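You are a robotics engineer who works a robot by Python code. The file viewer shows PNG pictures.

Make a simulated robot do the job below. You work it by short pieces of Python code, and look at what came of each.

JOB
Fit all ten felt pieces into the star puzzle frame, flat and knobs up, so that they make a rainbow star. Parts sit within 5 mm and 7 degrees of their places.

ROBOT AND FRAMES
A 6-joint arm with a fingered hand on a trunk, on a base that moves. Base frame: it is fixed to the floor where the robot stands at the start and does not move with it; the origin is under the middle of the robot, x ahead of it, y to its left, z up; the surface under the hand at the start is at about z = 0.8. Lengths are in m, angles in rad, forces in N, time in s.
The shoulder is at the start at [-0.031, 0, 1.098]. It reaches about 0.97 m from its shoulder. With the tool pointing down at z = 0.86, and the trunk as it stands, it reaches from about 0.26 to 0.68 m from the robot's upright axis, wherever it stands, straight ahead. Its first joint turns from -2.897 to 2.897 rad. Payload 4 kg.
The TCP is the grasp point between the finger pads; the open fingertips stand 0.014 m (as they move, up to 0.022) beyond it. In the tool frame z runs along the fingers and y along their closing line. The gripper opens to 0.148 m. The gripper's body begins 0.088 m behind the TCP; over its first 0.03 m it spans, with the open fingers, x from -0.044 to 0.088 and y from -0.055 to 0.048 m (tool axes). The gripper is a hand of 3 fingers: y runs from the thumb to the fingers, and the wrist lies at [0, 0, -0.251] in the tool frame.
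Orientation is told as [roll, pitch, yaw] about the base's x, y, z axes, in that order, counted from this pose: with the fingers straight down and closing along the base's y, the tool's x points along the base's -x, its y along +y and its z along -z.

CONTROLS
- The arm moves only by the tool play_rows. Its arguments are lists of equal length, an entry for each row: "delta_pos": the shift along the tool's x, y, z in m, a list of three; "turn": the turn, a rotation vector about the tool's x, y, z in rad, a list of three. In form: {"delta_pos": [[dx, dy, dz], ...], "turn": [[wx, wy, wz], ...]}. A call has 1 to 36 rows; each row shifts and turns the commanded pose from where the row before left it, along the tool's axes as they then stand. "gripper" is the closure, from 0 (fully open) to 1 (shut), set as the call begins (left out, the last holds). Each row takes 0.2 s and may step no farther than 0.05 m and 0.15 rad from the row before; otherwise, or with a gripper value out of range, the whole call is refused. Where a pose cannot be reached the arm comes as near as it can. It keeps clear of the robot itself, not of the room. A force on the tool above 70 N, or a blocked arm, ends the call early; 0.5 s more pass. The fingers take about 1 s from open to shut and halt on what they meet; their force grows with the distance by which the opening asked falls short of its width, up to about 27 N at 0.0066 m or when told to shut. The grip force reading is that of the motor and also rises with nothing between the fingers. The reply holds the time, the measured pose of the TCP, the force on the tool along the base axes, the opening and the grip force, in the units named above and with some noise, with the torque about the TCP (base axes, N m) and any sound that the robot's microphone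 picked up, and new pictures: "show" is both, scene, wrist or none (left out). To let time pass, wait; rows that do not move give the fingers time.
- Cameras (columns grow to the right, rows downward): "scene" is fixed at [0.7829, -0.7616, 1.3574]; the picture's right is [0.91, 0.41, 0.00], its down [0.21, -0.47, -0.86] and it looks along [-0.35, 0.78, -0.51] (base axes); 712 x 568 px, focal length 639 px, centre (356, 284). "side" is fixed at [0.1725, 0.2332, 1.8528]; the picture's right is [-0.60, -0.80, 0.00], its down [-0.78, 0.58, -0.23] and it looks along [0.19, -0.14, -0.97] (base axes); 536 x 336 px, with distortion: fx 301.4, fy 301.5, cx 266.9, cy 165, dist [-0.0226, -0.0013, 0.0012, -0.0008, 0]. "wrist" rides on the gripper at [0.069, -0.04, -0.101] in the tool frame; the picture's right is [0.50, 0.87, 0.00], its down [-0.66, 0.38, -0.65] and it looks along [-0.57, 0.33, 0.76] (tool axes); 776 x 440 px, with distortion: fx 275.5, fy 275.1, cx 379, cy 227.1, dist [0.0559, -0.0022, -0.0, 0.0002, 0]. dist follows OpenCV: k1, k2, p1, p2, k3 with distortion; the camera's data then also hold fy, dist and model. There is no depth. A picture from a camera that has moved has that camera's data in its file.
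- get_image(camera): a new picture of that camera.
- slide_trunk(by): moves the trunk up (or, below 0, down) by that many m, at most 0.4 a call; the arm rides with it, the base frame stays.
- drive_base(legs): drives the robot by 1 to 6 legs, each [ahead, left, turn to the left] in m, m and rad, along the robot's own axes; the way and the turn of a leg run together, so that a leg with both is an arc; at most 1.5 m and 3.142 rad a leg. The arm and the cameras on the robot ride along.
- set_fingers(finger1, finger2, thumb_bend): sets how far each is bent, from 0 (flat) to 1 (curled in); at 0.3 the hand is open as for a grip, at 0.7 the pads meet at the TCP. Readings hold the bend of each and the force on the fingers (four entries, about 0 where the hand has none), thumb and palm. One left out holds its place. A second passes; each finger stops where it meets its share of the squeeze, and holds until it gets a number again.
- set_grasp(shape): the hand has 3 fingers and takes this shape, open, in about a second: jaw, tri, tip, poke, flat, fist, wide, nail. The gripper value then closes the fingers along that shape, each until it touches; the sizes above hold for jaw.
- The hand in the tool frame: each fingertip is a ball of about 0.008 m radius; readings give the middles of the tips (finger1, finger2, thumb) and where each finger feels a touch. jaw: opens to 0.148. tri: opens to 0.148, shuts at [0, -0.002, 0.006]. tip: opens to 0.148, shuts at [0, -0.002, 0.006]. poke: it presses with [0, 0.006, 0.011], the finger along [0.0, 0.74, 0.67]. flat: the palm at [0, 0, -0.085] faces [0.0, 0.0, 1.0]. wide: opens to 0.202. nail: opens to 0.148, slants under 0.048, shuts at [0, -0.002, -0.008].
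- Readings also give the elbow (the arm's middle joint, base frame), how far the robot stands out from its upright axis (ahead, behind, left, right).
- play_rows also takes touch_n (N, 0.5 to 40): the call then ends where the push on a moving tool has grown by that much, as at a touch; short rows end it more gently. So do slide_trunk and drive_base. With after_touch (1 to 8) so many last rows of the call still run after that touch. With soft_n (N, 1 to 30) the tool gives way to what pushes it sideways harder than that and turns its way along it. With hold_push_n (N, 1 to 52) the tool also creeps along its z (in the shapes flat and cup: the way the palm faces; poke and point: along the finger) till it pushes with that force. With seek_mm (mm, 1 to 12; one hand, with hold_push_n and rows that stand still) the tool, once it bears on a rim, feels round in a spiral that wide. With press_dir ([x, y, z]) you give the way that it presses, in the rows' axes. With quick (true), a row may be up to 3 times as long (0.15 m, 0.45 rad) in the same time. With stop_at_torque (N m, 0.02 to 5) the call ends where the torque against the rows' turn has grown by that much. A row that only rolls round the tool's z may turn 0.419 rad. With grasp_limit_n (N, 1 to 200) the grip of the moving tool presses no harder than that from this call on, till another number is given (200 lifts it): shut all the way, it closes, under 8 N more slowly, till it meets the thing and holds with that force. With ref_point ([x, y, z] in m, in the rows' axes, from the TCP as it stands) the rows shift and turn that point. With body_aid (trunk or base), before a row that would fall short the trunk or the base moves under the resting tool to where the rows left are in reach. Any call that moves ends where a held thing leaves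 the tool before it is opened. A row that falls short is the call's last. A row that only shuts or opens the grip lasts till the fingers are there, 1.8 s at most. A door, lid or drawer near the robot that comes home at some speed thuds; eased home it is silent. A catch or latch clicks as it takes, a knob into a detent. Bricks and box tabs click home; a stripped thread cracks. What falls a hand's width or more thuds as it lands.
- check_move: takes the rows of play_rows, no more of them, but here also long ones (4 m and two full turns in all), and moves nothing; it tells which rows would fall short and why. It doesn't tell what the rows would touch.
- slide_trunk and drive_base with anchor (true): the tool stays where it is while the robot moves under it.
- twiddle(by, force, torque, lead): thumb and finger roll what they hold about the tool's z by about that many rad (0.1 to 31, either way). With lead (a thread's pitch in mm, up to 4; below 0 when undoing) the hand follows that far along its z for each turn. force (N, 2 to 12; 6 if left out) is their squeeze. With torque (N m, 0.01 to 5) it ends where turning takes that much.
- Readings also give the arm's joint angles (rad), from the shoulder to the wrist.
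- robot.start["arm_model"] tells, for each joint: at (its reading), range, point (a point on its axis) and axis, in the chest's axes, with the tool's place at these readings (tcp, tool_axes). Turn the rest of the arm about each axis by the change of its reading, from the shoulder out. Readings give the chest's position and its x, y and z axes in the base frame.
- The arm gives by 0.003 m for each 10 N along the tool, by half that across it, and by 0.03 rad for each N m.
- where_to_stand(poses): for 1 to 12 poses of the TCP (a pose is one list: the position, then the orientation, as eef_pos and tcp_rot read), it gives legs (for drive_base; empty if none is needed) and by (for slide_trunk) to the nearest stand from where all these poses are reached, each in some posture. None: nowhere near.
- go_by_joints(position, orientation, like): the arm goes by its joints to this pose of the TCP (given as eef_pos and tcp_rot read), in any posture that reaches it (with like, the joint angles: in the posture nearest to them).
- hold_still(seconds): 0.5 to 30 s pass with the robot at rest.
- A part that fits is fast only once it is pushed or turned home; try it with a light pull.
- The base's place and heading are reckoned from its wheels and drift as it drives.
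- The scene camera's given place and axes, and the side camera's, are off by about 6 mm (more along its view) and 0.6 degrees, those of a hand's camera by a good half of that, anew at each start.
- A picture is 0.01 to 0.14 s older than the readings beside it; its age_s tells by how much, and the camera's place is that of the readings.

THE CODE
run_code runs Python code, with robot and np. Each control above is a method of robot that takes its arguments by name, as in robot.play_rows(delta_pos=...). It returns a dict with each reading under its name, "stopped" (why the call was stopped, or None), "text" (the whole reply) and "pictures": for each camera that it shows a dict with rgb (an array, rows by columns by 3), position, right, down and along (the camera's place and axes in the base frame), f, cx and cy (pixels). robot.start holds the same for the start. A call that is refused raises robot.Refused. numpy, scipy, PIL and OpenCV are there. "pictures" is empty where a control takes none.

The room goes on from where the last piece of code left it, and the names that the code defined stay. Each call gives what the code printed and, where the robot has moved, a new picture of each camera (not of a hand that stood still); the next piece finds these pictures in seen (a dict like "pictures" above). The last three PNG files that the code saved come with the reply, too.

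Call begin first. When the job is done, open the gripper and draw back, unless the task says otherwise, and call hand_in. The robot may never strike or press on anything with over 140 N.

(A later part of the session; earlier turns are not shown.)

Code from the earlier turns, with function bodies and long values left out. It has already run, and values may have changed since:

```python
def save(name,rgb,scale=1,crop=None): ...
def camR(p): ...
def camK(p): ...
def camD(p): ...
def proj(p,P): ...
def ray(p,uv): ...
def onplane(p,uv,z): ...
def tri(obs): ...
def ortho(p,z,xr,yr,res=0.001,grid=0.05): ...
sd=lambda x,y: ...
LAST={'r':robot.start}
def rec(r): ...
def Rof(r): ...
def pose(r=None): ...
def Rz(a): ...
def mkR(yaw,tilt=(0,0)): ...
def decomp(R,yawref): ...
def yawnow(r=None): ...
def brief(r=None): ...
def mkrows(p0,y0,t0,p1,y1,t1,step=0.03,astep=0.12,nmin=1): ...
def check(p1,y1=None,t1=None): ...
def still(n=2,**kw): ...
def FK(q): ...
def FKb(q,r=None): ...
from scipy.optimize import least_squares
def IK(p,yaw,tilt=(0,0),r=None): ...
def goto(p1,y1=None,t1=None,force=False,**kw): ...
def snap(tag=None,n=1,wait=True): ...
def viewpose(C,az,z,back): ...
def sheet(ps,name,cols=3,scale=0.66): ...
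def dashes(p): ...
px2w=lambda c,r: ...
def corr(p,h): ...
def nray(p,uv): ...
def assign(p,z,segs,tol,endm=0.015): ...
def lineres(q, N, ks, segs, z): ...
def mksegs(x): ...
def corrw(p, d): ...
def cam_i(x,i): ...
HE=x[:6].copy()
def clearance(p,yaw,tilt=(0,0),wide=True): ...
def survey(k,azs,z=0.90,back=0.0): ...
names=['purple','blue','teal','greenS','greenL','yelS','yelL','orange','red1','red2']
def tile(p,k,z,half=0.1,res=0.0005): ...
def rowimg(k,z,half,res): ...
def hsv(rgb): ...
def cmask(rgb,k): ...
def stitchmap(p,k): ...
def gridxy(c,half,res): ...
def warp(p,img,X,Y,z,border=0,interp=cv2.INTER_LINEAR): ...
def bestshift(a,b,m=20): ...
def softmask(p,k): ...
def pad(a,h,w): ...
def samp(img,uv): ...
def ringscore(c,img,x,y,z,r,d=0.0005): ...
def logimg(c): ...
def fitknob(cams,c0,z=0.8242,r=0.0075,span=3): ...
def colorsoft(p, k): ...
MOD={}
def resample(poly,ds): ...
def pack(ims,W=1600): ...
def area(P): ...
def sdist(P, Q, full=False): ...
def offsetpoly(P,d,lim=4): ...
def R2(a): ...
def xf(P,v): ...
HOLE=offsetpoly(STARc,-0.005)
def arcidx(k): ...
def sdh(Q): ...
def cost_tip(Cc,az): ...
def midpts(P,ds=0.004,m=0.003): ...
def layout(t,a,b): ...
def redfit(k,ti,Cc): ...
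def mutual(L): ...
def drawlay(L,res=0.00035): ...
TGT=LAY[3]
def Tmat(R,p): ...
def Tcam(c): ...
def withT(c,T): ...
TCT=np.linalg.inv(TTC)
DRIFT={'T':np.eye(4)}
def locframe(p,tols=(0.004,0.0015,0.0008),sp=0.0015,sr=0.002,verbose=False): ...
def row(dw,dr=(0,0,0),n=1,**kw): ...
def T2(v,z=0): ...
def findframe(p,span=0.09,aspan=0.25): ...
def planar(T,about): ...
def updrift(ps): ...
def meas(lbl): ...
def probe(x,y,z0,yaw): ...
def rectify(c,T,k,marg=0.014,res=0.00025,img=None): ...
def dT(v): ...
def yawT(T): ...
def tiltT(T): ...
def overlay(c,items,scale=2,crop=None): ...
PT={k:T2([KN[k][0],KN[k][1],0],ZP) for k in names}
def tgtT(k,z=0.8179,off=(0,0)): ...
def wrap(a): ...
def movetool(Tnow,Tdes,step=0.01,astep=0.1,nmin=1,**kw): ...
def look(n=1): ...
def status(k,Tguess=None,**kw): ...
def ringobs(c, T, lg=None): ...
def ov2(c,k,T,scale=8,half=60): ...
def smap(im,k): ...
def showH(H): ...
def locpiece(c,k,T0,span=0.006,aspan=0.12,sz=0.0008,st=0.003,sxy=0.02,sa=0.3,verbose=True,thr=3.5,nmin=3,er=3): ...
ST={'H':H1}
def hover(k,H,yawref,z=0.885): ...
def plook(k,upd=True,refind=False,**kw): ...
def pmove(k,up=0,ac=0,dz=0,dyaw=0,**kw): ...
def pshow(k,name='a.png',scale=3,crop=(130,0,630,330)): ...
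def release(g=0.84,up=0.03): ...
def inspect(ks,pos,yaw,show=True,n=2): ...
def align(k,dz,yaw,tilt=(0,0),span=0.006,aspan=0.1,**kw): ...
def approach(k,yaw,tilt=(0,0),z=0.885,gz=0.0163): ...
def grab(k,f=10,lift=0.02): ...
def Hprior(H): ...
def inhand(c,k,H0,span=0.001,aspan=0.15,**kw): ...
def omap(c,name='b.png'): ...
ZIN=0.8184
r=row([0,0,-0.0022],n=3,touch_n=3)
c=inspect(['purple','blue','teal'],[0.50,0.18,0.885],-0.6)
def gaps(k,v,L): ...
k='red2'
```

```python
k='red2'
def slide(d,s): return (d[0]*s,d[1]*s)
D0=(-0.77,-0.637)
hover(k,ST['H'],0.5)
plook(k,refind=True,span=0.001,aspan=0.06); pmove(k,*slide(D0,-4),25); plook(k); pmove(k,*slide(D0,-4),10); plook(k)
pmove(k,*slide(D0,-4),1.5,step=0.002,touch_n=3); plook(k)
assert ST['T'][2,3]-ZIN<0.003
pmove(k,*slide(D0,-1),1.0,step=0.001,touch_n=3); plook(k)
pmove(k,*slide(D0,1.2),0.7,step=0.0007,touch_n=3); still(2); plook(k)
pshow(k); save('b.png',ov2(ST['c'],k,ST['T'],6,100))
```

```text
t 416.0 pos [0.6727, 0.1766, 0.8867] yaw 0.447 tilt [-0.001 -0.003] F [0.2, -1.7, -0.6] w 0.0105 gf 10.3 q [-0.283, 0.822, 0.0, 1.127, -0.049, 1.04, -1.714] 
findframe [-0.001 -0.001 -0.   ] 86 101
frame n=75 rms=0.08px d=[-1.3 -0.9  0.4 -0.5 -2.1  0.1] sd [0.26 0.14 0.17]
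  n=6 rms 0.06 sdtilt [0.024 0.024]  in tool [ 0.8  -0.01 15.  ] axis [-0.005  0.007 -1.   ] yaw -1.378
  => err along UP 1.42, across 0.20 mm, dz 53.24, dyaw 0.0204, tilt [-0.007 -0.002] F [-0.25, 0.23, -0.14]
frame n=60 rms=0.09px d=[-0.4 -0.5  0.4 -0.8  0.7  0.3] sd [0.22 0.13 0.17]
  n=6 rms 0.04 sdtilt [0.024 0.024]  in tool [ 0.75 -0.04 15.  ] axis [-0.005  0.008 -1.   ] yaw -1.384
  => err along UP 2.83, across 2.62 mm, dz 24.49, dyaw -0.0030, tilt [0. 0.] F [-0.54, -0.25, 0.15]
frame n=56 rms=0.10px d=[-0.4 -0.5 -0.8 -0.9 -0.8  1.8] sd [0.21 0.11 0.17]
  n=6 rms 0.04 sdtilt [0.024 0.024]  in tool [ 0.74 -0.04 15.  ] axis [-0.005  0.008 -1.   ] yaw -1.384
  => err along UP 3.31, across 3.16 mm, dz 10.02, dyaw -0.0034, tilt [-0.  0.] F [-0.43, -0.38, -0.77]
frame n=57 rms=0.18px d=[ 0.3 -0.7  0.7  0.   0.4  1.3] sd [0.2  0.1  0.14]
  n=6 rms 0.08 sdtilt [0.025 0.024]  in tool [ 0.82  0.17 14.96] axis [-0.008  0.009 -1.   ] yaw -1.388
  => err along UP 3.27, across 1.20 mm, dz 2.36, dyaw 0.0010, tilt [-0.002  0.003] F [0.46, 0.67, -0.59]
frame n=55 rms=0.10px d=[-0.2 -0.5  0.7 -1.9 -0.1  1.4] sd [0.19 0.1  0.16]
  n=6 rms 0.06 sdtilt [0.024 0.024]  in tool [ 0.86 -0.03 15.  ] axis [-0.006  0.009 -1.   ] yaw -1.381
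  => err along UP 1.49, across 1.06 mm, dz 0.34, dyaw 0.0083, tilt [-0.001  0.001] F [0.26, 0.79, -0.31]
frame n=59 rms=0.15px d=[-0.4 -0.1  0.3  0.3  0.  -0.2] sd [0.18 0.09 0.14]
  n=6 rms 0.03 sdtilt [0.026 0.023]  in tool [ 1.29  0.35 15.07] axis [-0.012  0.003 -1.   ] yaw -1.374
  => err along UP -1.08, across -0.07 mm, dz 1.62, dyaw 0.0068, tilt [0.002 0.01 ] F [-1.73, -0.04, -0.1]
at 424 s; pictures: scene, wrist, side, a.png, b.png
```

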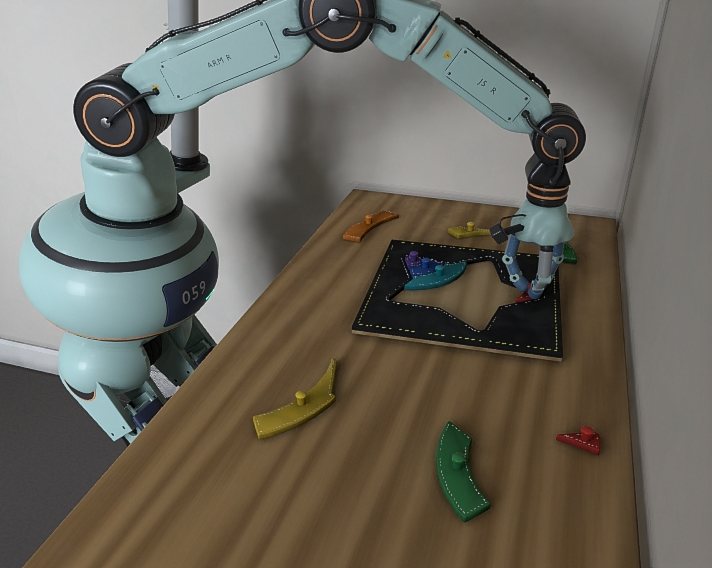

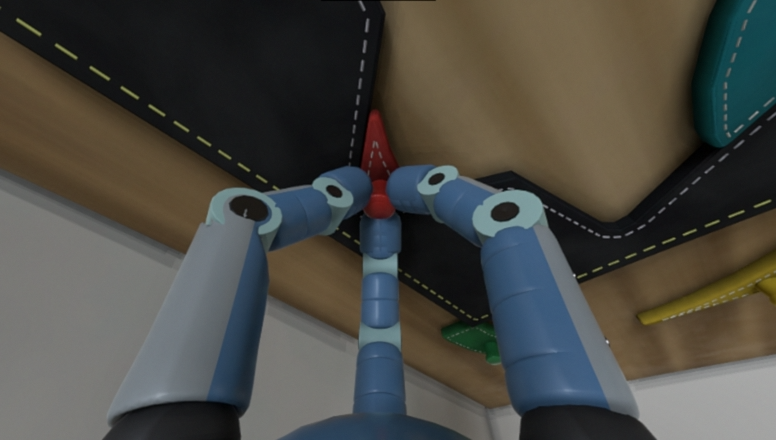

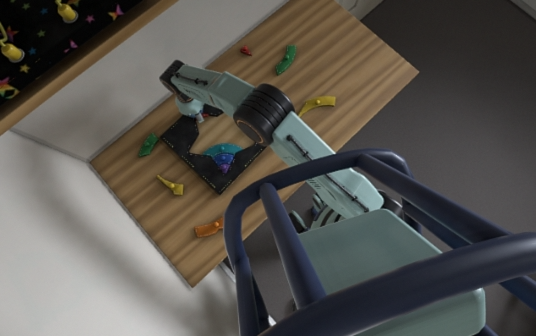

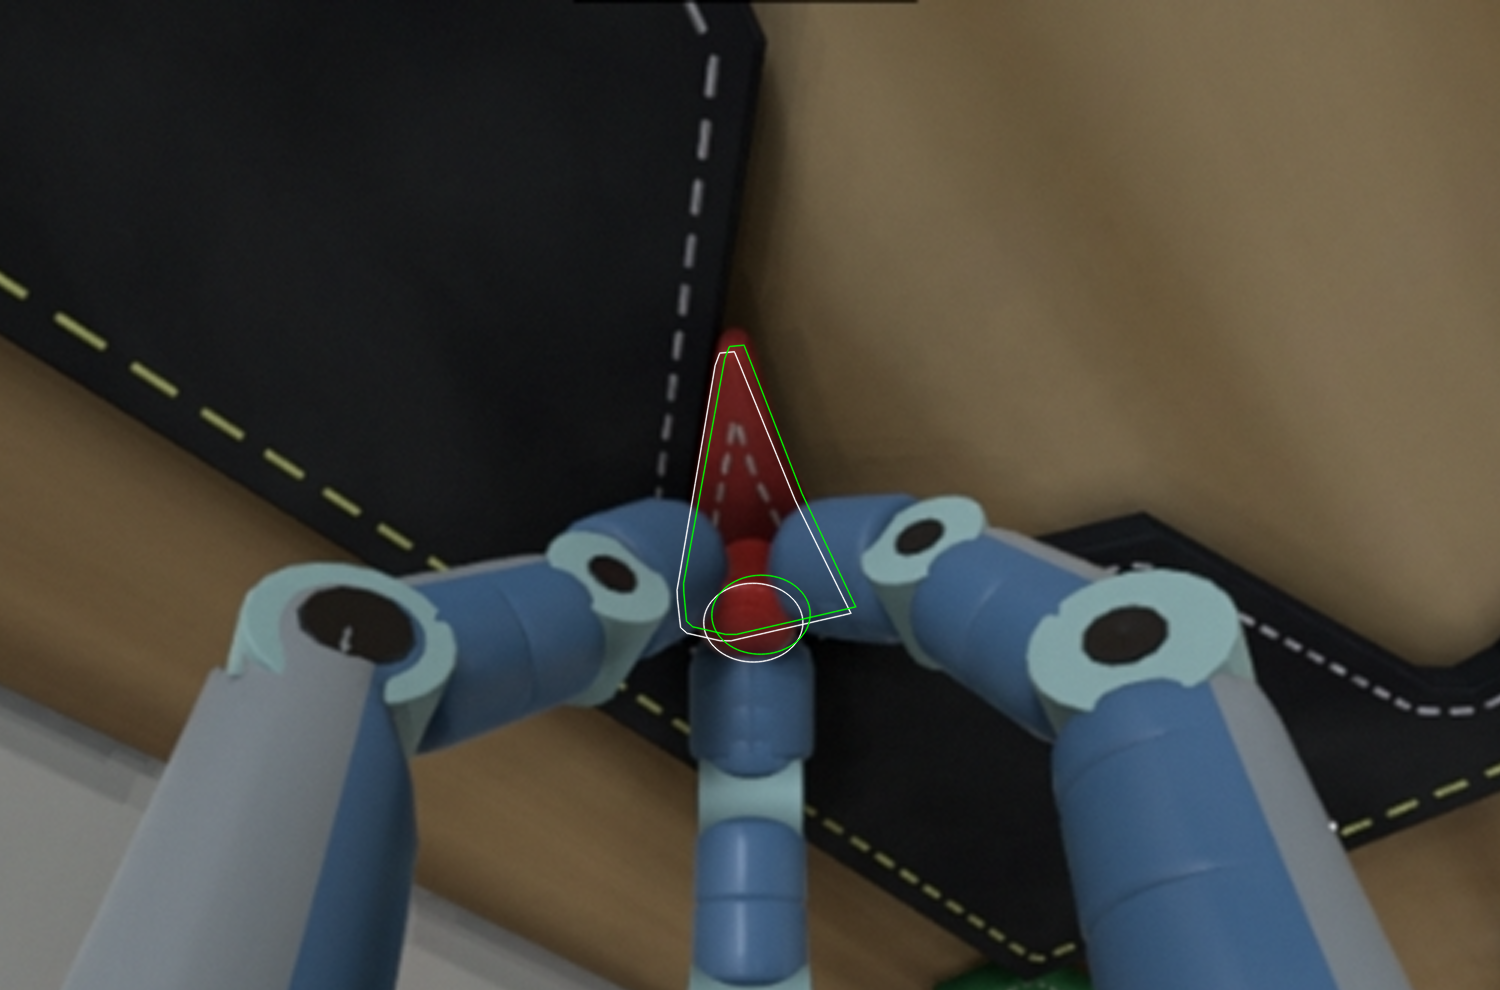

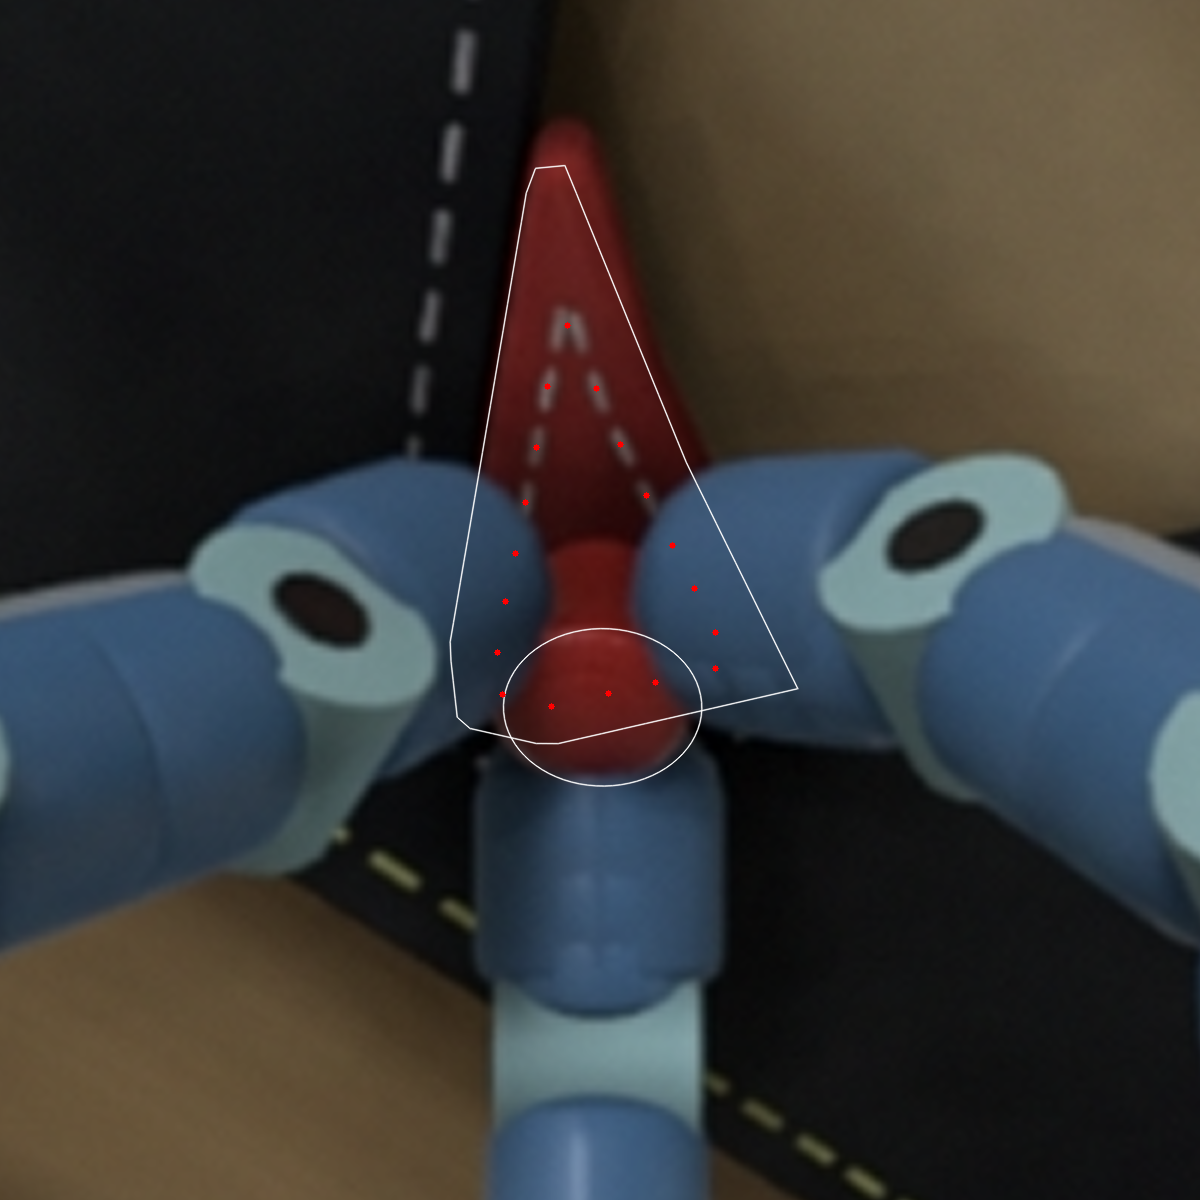

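```python
r=row([-0.0003,0,-0.0013],n=2,touch_n=3); print(r['stopped']); still(2); plook(k)
release(); still(1,gripper=0.3)
c=inspect(['red2'],[0.65,0.17,0.875],0.3)
omap(c)
WV=[]
for q,y in (([0.70,-0.10,0.89],-0.45),([0.72,-0.16,0.87],0.1),([0.72,-0.09,0.87],-1.1)):
    print(clearance(np.array(q),y,wide=False),IK(np.array(q),y))
    goto(q,y,(0,0),gripper=0.6,quiet=True); WV.append(corr(look(2),HE))
save('a.png',np.vstack([w['rgb'] for w in WV]))
save('c.png',ortho(WV[0],0.8005,(0.72,0.90),(-0.28,0.05),0.0003,0.02))
```

```text
None
frame n=57 rms=0.11px d=[-0.4 -1.1  0.  -0.4 -1.8  0.5] sd [0.19 0.1  0.14]
  n=6 rms 0.04 sdtilt [0.025 0.023]  in tool [ 1.16  0.24 15.05] axis [-0.01   0.007 -1.   ] yaw -1.372
  => err along UP -0.88, across 0.07 mm, dz 0.94, dyaw 0.0086, tilt [-0.001  0.006] F [-2.01, 0.02, 0.59]
open 0.0242 [0.1, 0.0, 0.0, 0.0, 0.0, 0.0]
frame n=84 rms=0.11px d=[-0.3 -1.8  0.6 -1.7 -1.4  0.4]
red2    n=13 rms=0.07 up -0.43 ac -0.34 dz -0.35(1.0) dyaw 0.014 tilt [-0.015 -0.01 ](0.030)
0.05720200000000002 (array([ 0.155,  0.849,  0.   ,  1.054,  0.027,  1.086, -1.288]), True, 0.0)
0.04388239999999993 (array([ 0.237,  0.996,  0.   ,  0.818,  0.039,  1.178, -1.921]), True, 0.0)
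0.0362286 (array([ 0.135,  0.94 ,  0.   ,  0.927,  0.023,  1.121, -0.615]), True, 0.0)
at 438 s; pictures: scene, wrist, side, b.png, a.png, c.png
```

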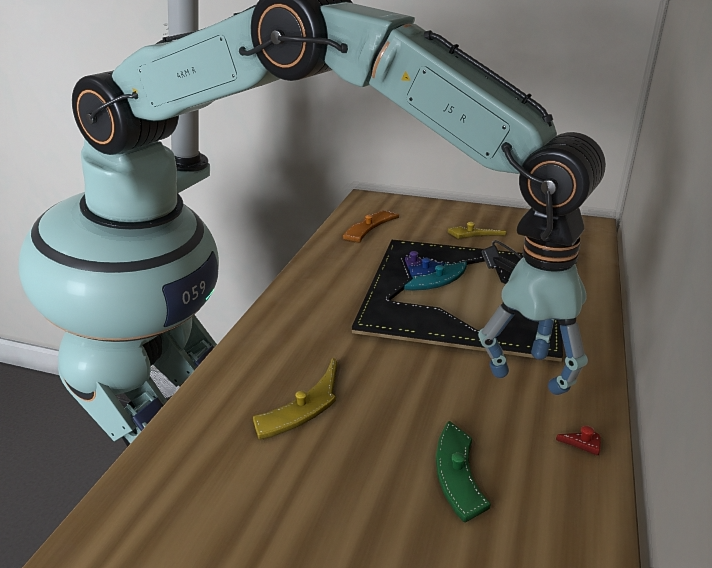

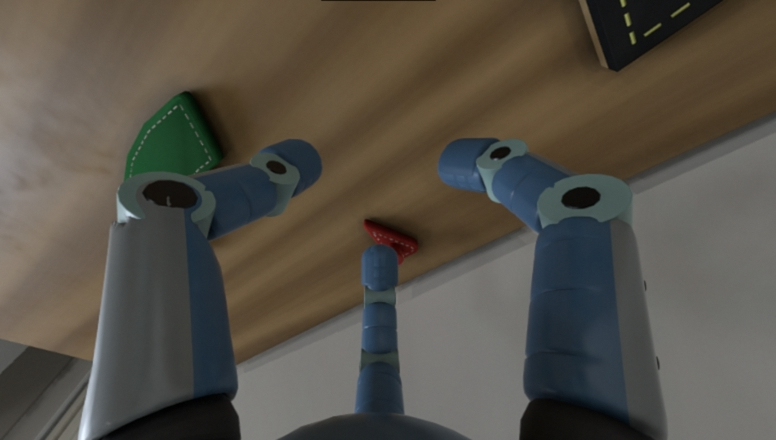

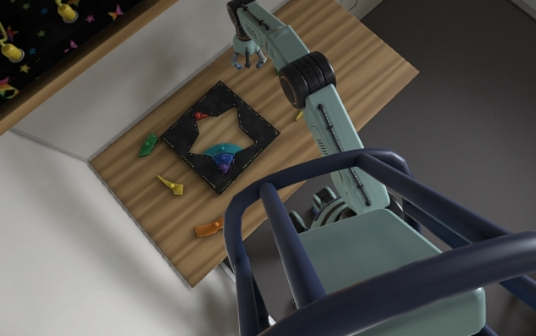

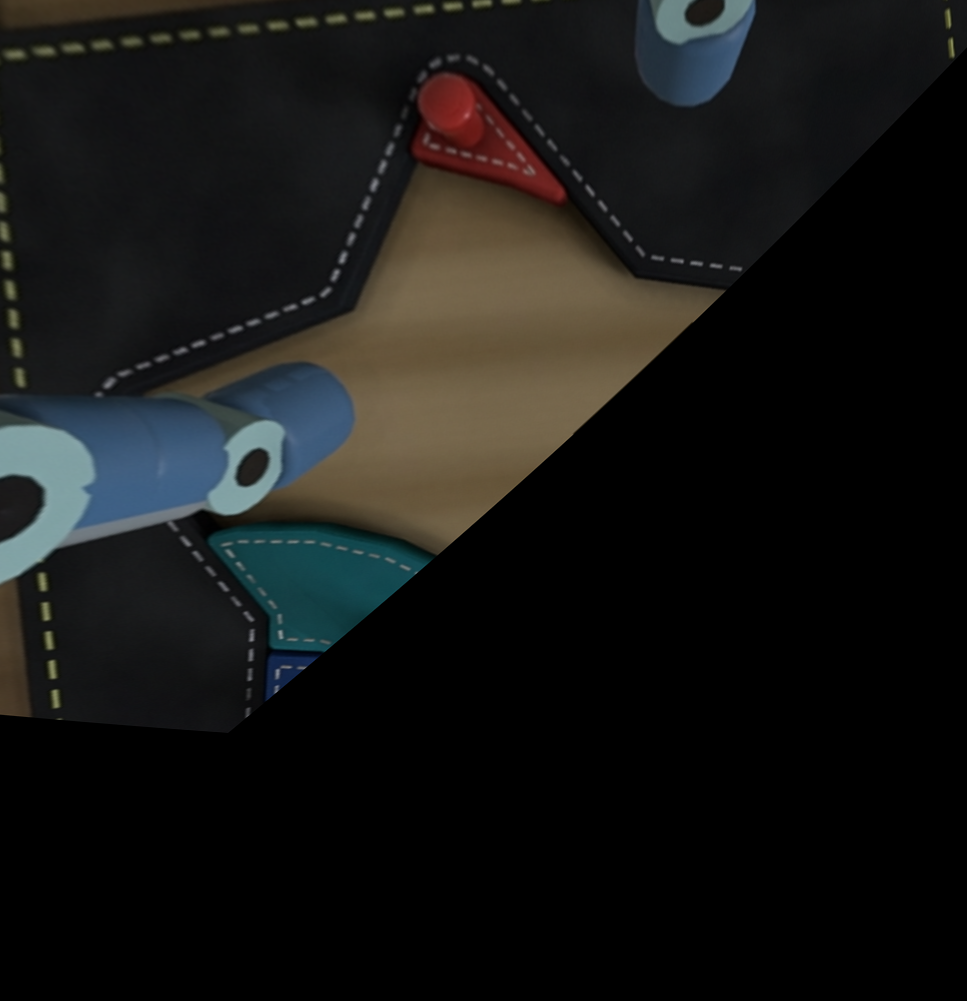

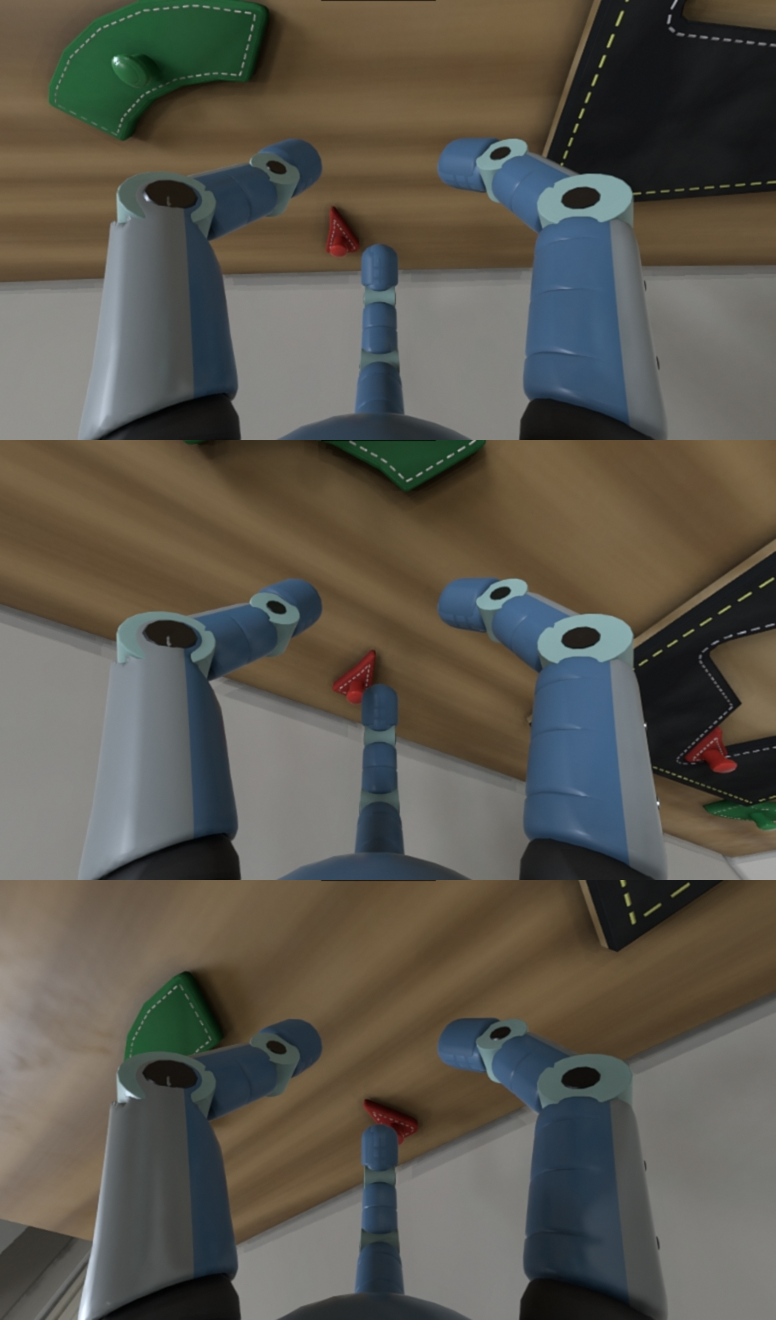

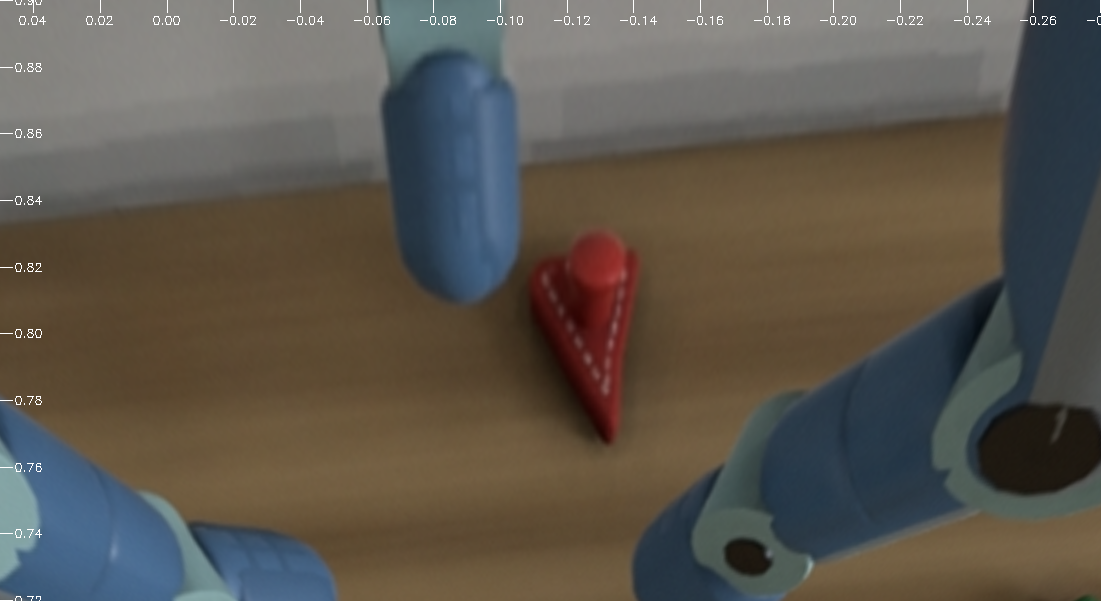

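```python
goto([0.55,0.10,0.95],-0.5,(0,0))
r=rec(robot.drive_base(legs=[[0.03,0.0,0.0]])); print(r['text'])
r=rec(robot.set_grasp(shape='wide')); still(3)
ps=[]
for q,y in (([0.50,0.15,0.95],-0.5),([0.55,0.10,0.95],0.6),([0.55,0.21,0.95],-1.8)):
    goto(q,y,(0,0),quiet=True); ps.append(look())
M,v,sc,n=findframe(ps[0]); print(v,sc,n); Told=DRIFT['T'].copy(); DRIFT['T']=M@DRIFT['T']
updrift(ps)
SH=np.linalg.inv(DRIFT['T'])@Told; print(SH)
r=rec(robot.set_grasp(shape='tip')); still(3,gripper=0.8)
```

```text
t 440.6 pos [0.5492, 0.0994, 0.9501] yaw -0.502 tilt [-0.004 -0.003] F [0.8, 0.5, -0.8] w 0.0589 gf 0.0 q [-0.208, 0.389, 0.0, 1.749, -0.047, 0.85, -0.834] 
time: 441.9
eef_pos: [0.5794, 0.0998, 0.9488]
tcp_rot: [-0.004, -0.002, -0.502]
force: [0.3, 0.3, 0.3]
ft_torque: [-0.02, 0.02, 0.01]
grip_width: 0.0589
grasp_force: 0.0
shape: tip
bend: [0.54, 0.54, 0.54]
finger forces: [0.0, 0.0, 0.1, 0.0, 0.0, 0.0]
fingertips: [[0.0334, 0.0188, 0.0053], [-0.0321, 0.0187, 0.0061], [-0.0004, -0.0379, 0.0056]]
joint angles: [-0.208, 0.393, 0.0, 1.744, -0.045, 0.855, -0.836]
elbow: [0.3023, 0.0332, 1.4016]
trunk travel left (down, up): [-0.25, 0.067]
robot x, y, heading: [0.1077, -0.0002, -0.002]
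stands out: [0.544, 0.293, 0.35, 0.26]
chest position: [0.0482, 0.0001, 1.1029]
chest axes: [[0.9881, -0.0017, -0.1537], [0.0017, 1.0, 0.0], [0.1537, -0.0003, 0.9881]]
[ 0.  0. -0.] 170.70088461791352 209
frame n=164 rms=0.14px d=[-1.2  0.2  0.2 -0.1 -1.6 -0.5]
frame n=162 rms=0.09px d=[-1.5 -0.4  0.4  0.4  1.3  2. ]
frame n=158 rms=0.13px d=[-0.5  0.8 -0.6  0.2 -3.1 -1. ]
frame centre now [0.562  0.1575] turn 0.0663 spread [0.8 0.5 1.3]
[[ 0.99999999  0.00016098  0.          0.00091119]
 [-0.00016098  0.99999999  0.         -0.00012314]
 [ 0.          0.          1.          0.        ]
 [ 0.          0.          0.          1.        ]]
at 457 s; pictures: scene, wrist, side
```

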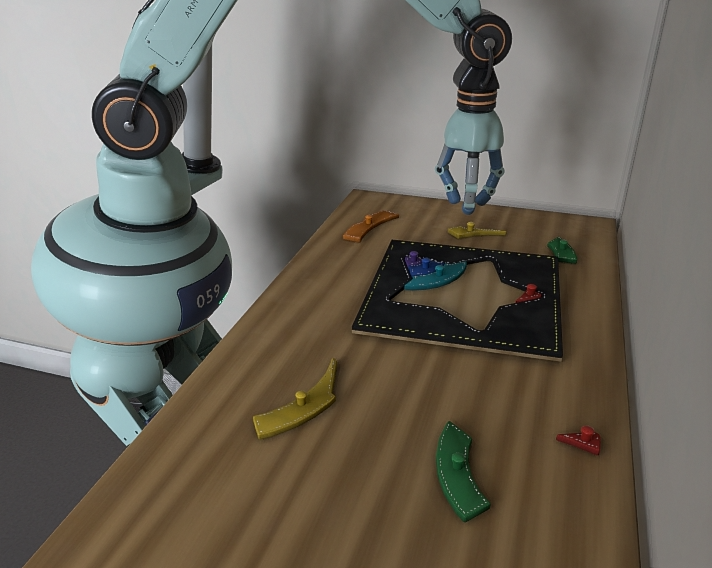

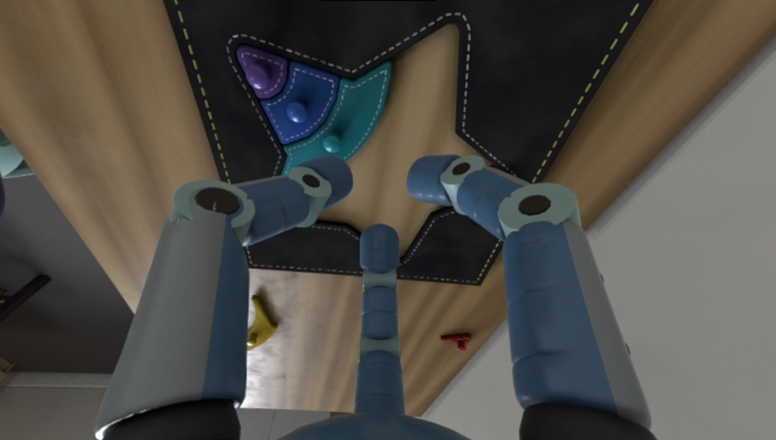

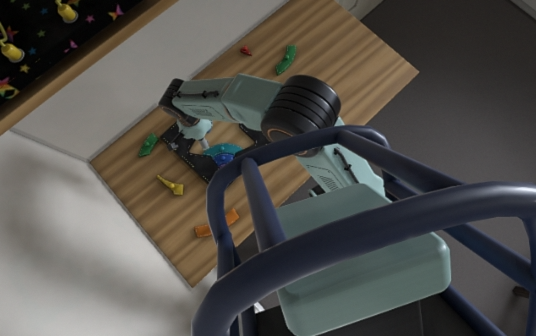

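```python
for k in names: PT[k]=SH@PT[k]
def wallgap(p,yaw,tilt,rk=0.047):
    R=mkR(yaw,tilt); S=[((rk*np.cos(a),rk*np.sin(a),-0.045),0.013) for a in (0.52,2.62,-1.57)]+[((0,0,-0.10),0.052),((0.08,-0.046,-0.11),0.03),((0,0,-0.251),0.065)]
    return [round(float((0.838-0.11*w[1]-w[0])*0.994-rad),3) for w,rad in [(p+R@np.array(c),rad) for c,rad in S]]
k='red1'
for tau in (0.1,0.12,0.14,0.16,0.2):
    t=(tau*np.sin(-0.1),-tau*np.cos(-0.1))
    for z in (0.826,0.86):
        p=np.r_[PT[k][:2,3]-0.006*tau*np.array([1,0]),z]; print(tau,z,IK(p,0.63,t),wallgap(p,0.63,t))
tau=0.14; t=(tau*np.sin(-0.1),-tau*np.cos(-0.1))
goto([0.72,-0.12,0.88],0.63,t,astep=0.14)
print(check(np.r_[PT[k][:2,3],0.86],0.63,t)); print(check(np.r_[PT[k][:2,3],0.827],0.63,t))
```

```text
0.1 0.826 (array([ 0.178,  1.14 ,  0.   ,  0.646,  0.039,  1.103, -2.393]), True, 0.0) [0.092, 0.021, 0.022, 0.011, 0.081, 0.013]
0.1 0.86 (array([ 0.179,  1.09 ,  0.   ,  0.65 ,  0.039,  1.15 , -2.393]), True, 0.0) [0.092, 0.021, 0.022, 0.011, 0.081, 0.013]
0.12 0.826 (array([ 0.179,  1.112,  0.   ,  0.707,  0.042,  1.051, -2.396]), True, 0.0) [0.093, 0.022, 0.023, 0.013, 0.083, 0.018]
0.12 0.86 (array([ 0.18 ,  1.062,  0.   ,  0.71 ,  0.042,  1.098, -2.396]), True, 0.0) [0.093, 0.022, 0.023, 0.013, 0.083, 0.018]
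0.14 0.826 (array([ 0.179,  1.087,  0.   ,  0.761,  0.045,  1.002, -2.4  ]), True, 0.0) [0.093, 0.023, 0.024, 0.015, 0.085, 0.023]
0.14 0.86 (array([ 0.181,  1.037,  0.   ,  0.764,  0.045,  1.049, -2.399]), True, 0.0) [0.093, 0.023, 0.024, 0.015, 0.085, 0.023]
0.16 0.826 (array([ 0.18 ,  1.065,  0.   ,  0.81 ,  0.049,  0.955, -2.403]), True, 0.0) [0.094, 0.024, 0.025, 0.017, 0.087, 0.028]
0.16 0.86 (array([ 0.181,  1.014,  0.   ,  0.814,  0.048,  1.002, -2.402]), True, 0.0) [0.094, 0.024, 0.025, 0.017, 0.087, 0.028]
0.2 0.826 (array([ 0.181,  1.026,  0.   ,  0.898,  0.057,  0.866, -2.411]), True, 0.0) [0.096, 0.026, 0.027, 0.022, 0.091, 0.038]
0.2 0.86 (array([ 0.182,  0.975,  0.   ,  0.901,  0.055,  0.914, -2.409]), True, 0.0) [0.096, 0.026, 0.027, 0.022, 0.091, 0.038]
t 461.4 pos [0.7208, -0.12, 0.8795] yaw 0.623 tilt [-0.019 -0.136] F [0.6, 0.7, -0.2] w 0.0288 gf 0.0 q [0.19, 0.752, 0.0, 1.293, 0.052, 0.808, -2.419] 
every row is in reach
fingertips at the last pose, as now bent (base frame): [[0.776, -0.128, 0.851], [0.808, -0.104, 0.856], [0.813, -0.144, 0.857]]
every row is in reach
fingertips at the last pose, as now bent (base frame): [[0.776, -0.128, 0.819], [0.808, -0.104, 0.823], [0.813, -0.144, 0.824]]
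at 461 s; pictures: scene, wrist, side
```

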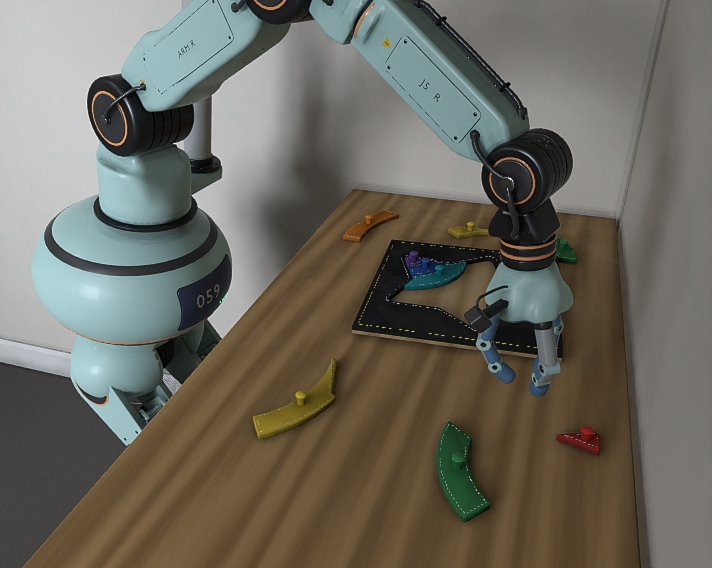

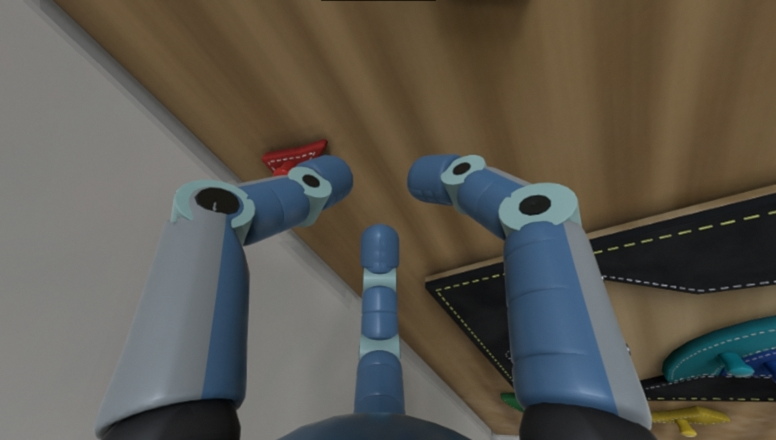

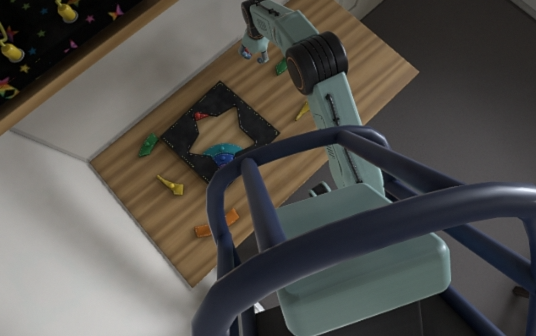

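```python
tau=0.11; t=(tau*np.sin(-0.1),-tau*np.cos(-0.1))
goto([0.77,-0.126,0.865],0.63,t,step=0.015)
r=goto(np.r_[PT[k][:2,3],0.862],0.63,t,step=0.005,touch_n=4); assert not r['stopped']
still(2,gripper=0.83)
align(k,0.036,0.63,t,touch_n=4); align(k,0.025,0.63,t,span=0.003,touch_n=4); align(k,0.0178,0.63,t,span=0.003,touch_n=4,step=0.003)
H=status(k,span=0.003); ST['H']=H; print(LAST['r']['force'],LAST['r']['finger forces'])
```

```text
t 462.7 pos [0.7702, -0.1241, 0.8637] yaw 0.635 tilt [-0.01  -0.113] F [0.2, -0.2, 0.0] w 0.0288 gf 0.0 q [0.183, 0.937, 0.0, 0.958, 0.047, 0.983, -2.412] 
t 464.4 pos [0.7987, -0.129, 0.8643] yaw 0.630 tilt [-0.01  -0.113] F [-0.1, 0.1, 0.3] w 0.0288 gf 0.0 q [0.18, 1.072, 0.0, 0.679, 0.04, 1.126, -2.393] 
  n 14 piece [ 798.1 -125.8  809.3] 0.001 tool-piece [ 1.8 -0.7 54.2] tool tilt [-0.011 -0.114]
  n 12 piece [ 797.8 -126.6  809.6] 0.001 tool-piece [-0.2 -0.2 36.5] tool tilt [-0.007 -0.102]
  n 5 piece [ 798.4 -126.6  809.8] -0.002 tool-piece [-1.2 -0.1 23.8] tool tilt [-0.011 -0.114]
red1 n=5/20 rms=0.06mm pos [ 798.2 -125.8  810. ] yaw -0.007 tilt [-0. -0.] sd [ 0.3  0.4  0.7  3.   3.  10.2]
  in tool [ 1.43  1.34 18.29] axis [-0.077 -0.072 -0.994] yaw -0.634
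[-0.3, -0.2, -1.0] [0.0, 0.0, 0.0, 0.0, 0.1, 0.0]
at 470 s; pictures: scene, wrist, side, a.png
```

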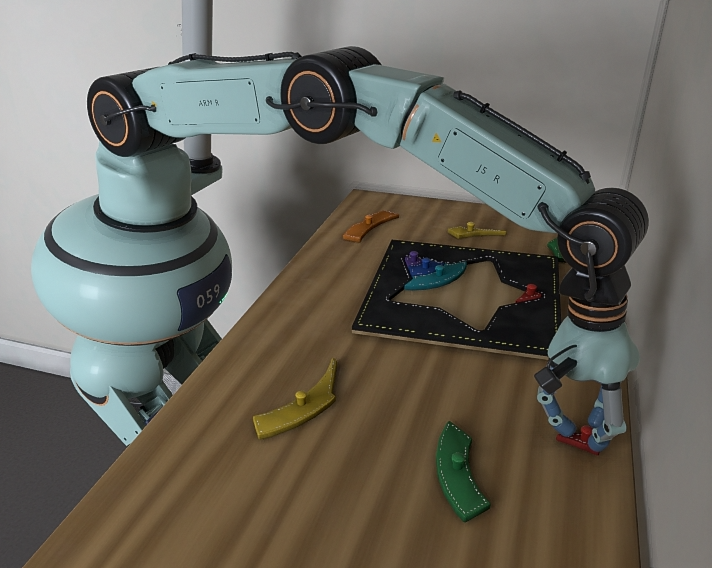

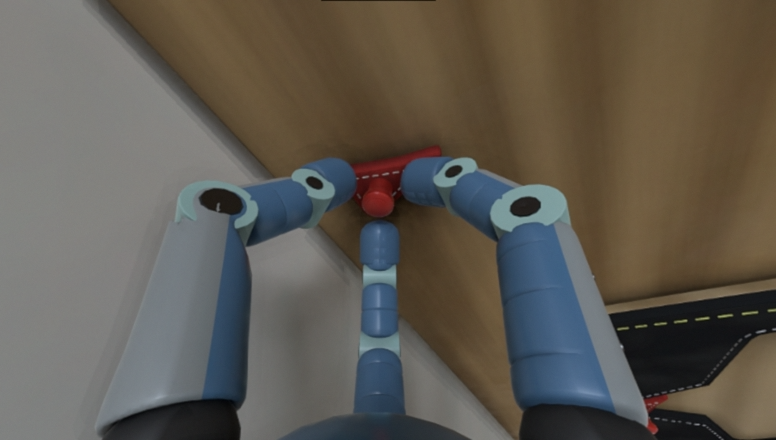

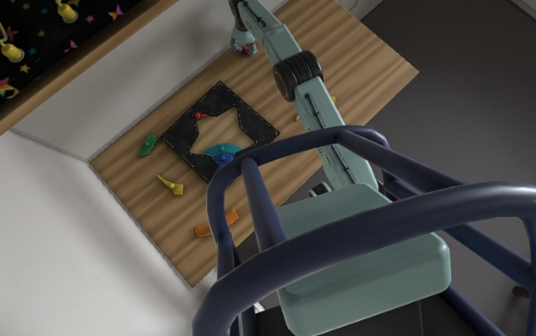

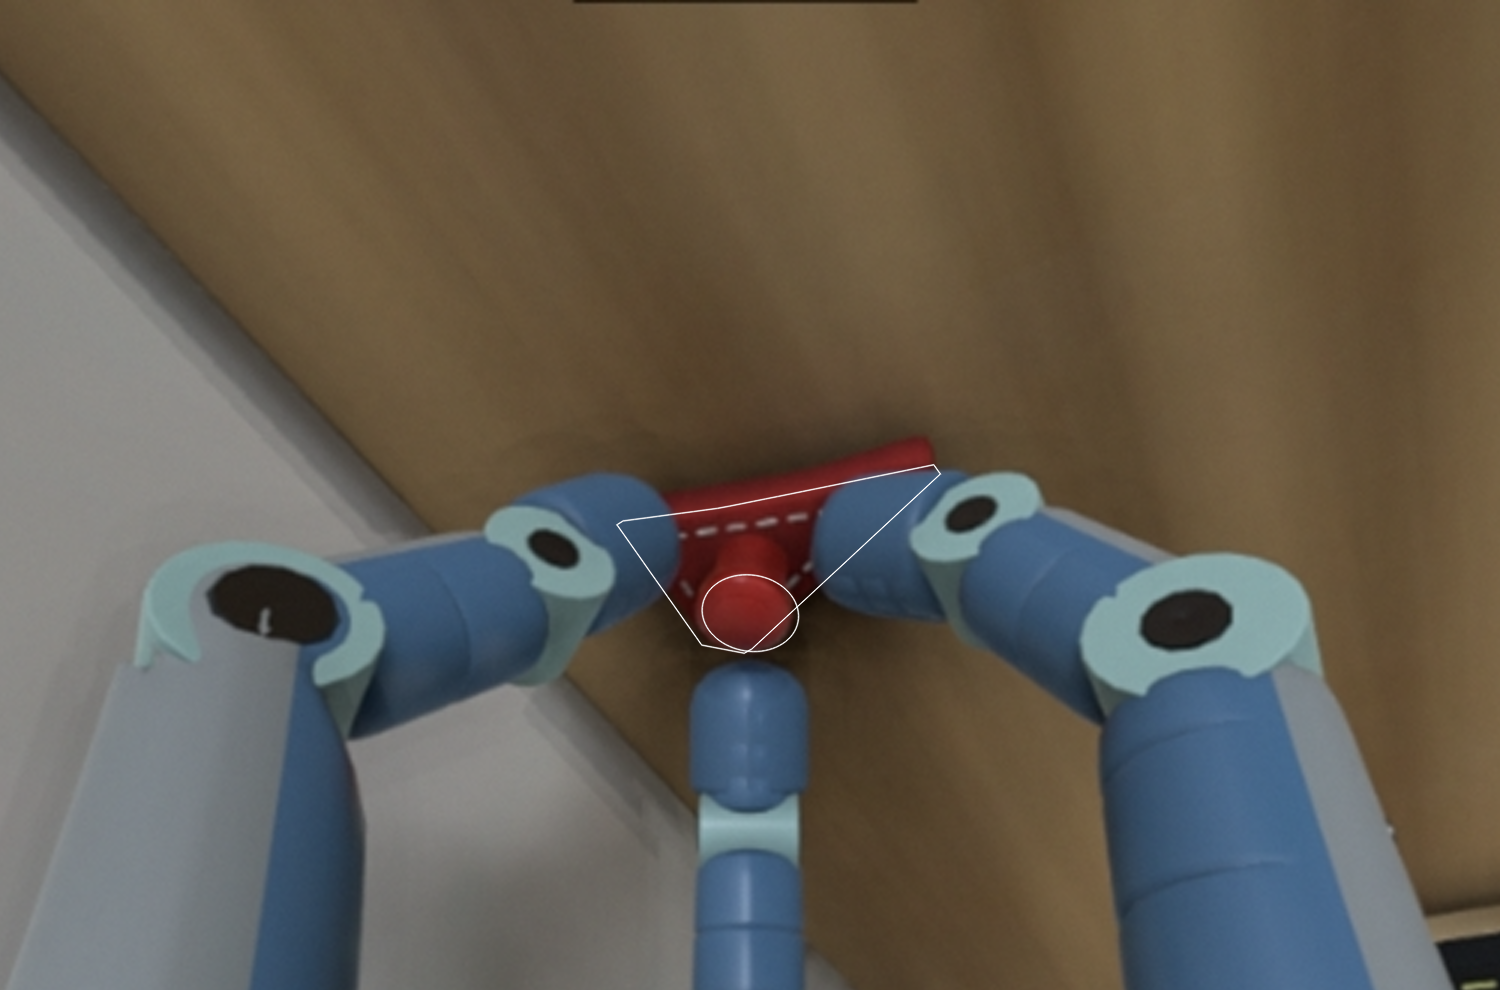

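```python
row([0.0003,0,-0.0008],touch_n=3)
still(2,gripper=0.86); r=still(5,gripper=1.0,grasp_limit_n=6); print('closed',r['grip_width'],r['grasp_force'],r['finger forces'])
r=still(3,gripper=1.0,grasp_limit_n=8); print('firm',r['grip_width'],r['grasp_force'],r['finger forces'],r['mean force'])
r=row([-0.002,0,0.012],n=4); print(r['grip_width'],r['finger forces'])
c=corr(look(),HE); save('a.png',ov2(c,k,Tcam(c)@TCT@ST['H'],6,100))
if min(r['finger forces'][0],r['finger forces'][1],r['finger forces'][4])>3 and r['grip_width']>0.005:
    goto([0.72,-0.11,0.845],0.63,t,step=0.012); goto([0.58,-0.09,0.845],0.63,t,step=0.02)
    c=corr(look(),HE); save('b.png',ov2(c,k,Tcam(c)@TCT@ST['H'],6,100))
```

```text
closed 0.0084 6.2 [5.3, 5.1, 0.0, 0.0, 5.0, 0.1]
firm 0.0085 7.5 [7.0, 7.1, 0.0, 0.1, 6.9, 0.0] [-0.05, -0.19, -0.22]
0.0085 [6.9, 7.1, 0.0, 0.0, 7.0, 0.0]
t 477.0 pos [0.7202, -0.1093, 0.8452] yaw 0.628 tilt [-0.007 -0.105] F [0.5, 0.1, -0.5] w 0.0085 gf 8.1 q [0.173, 0.817, 0.0, 1.272, 0.052, 0.796, -2.405] 
t 479.1 pos [0.5796, -0.0895, 0.8438] yaw 0.631 tilt [-0.008 -0.112] F [1.3, -0.2, -0.4] w 0.0085 gf 8.4 q [0.183, 0.527, 0.0, 1.899, 0.091, 0.454, -2.463]
at 479 s; pictures: scene, wrist, side, a.png, b.png
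```

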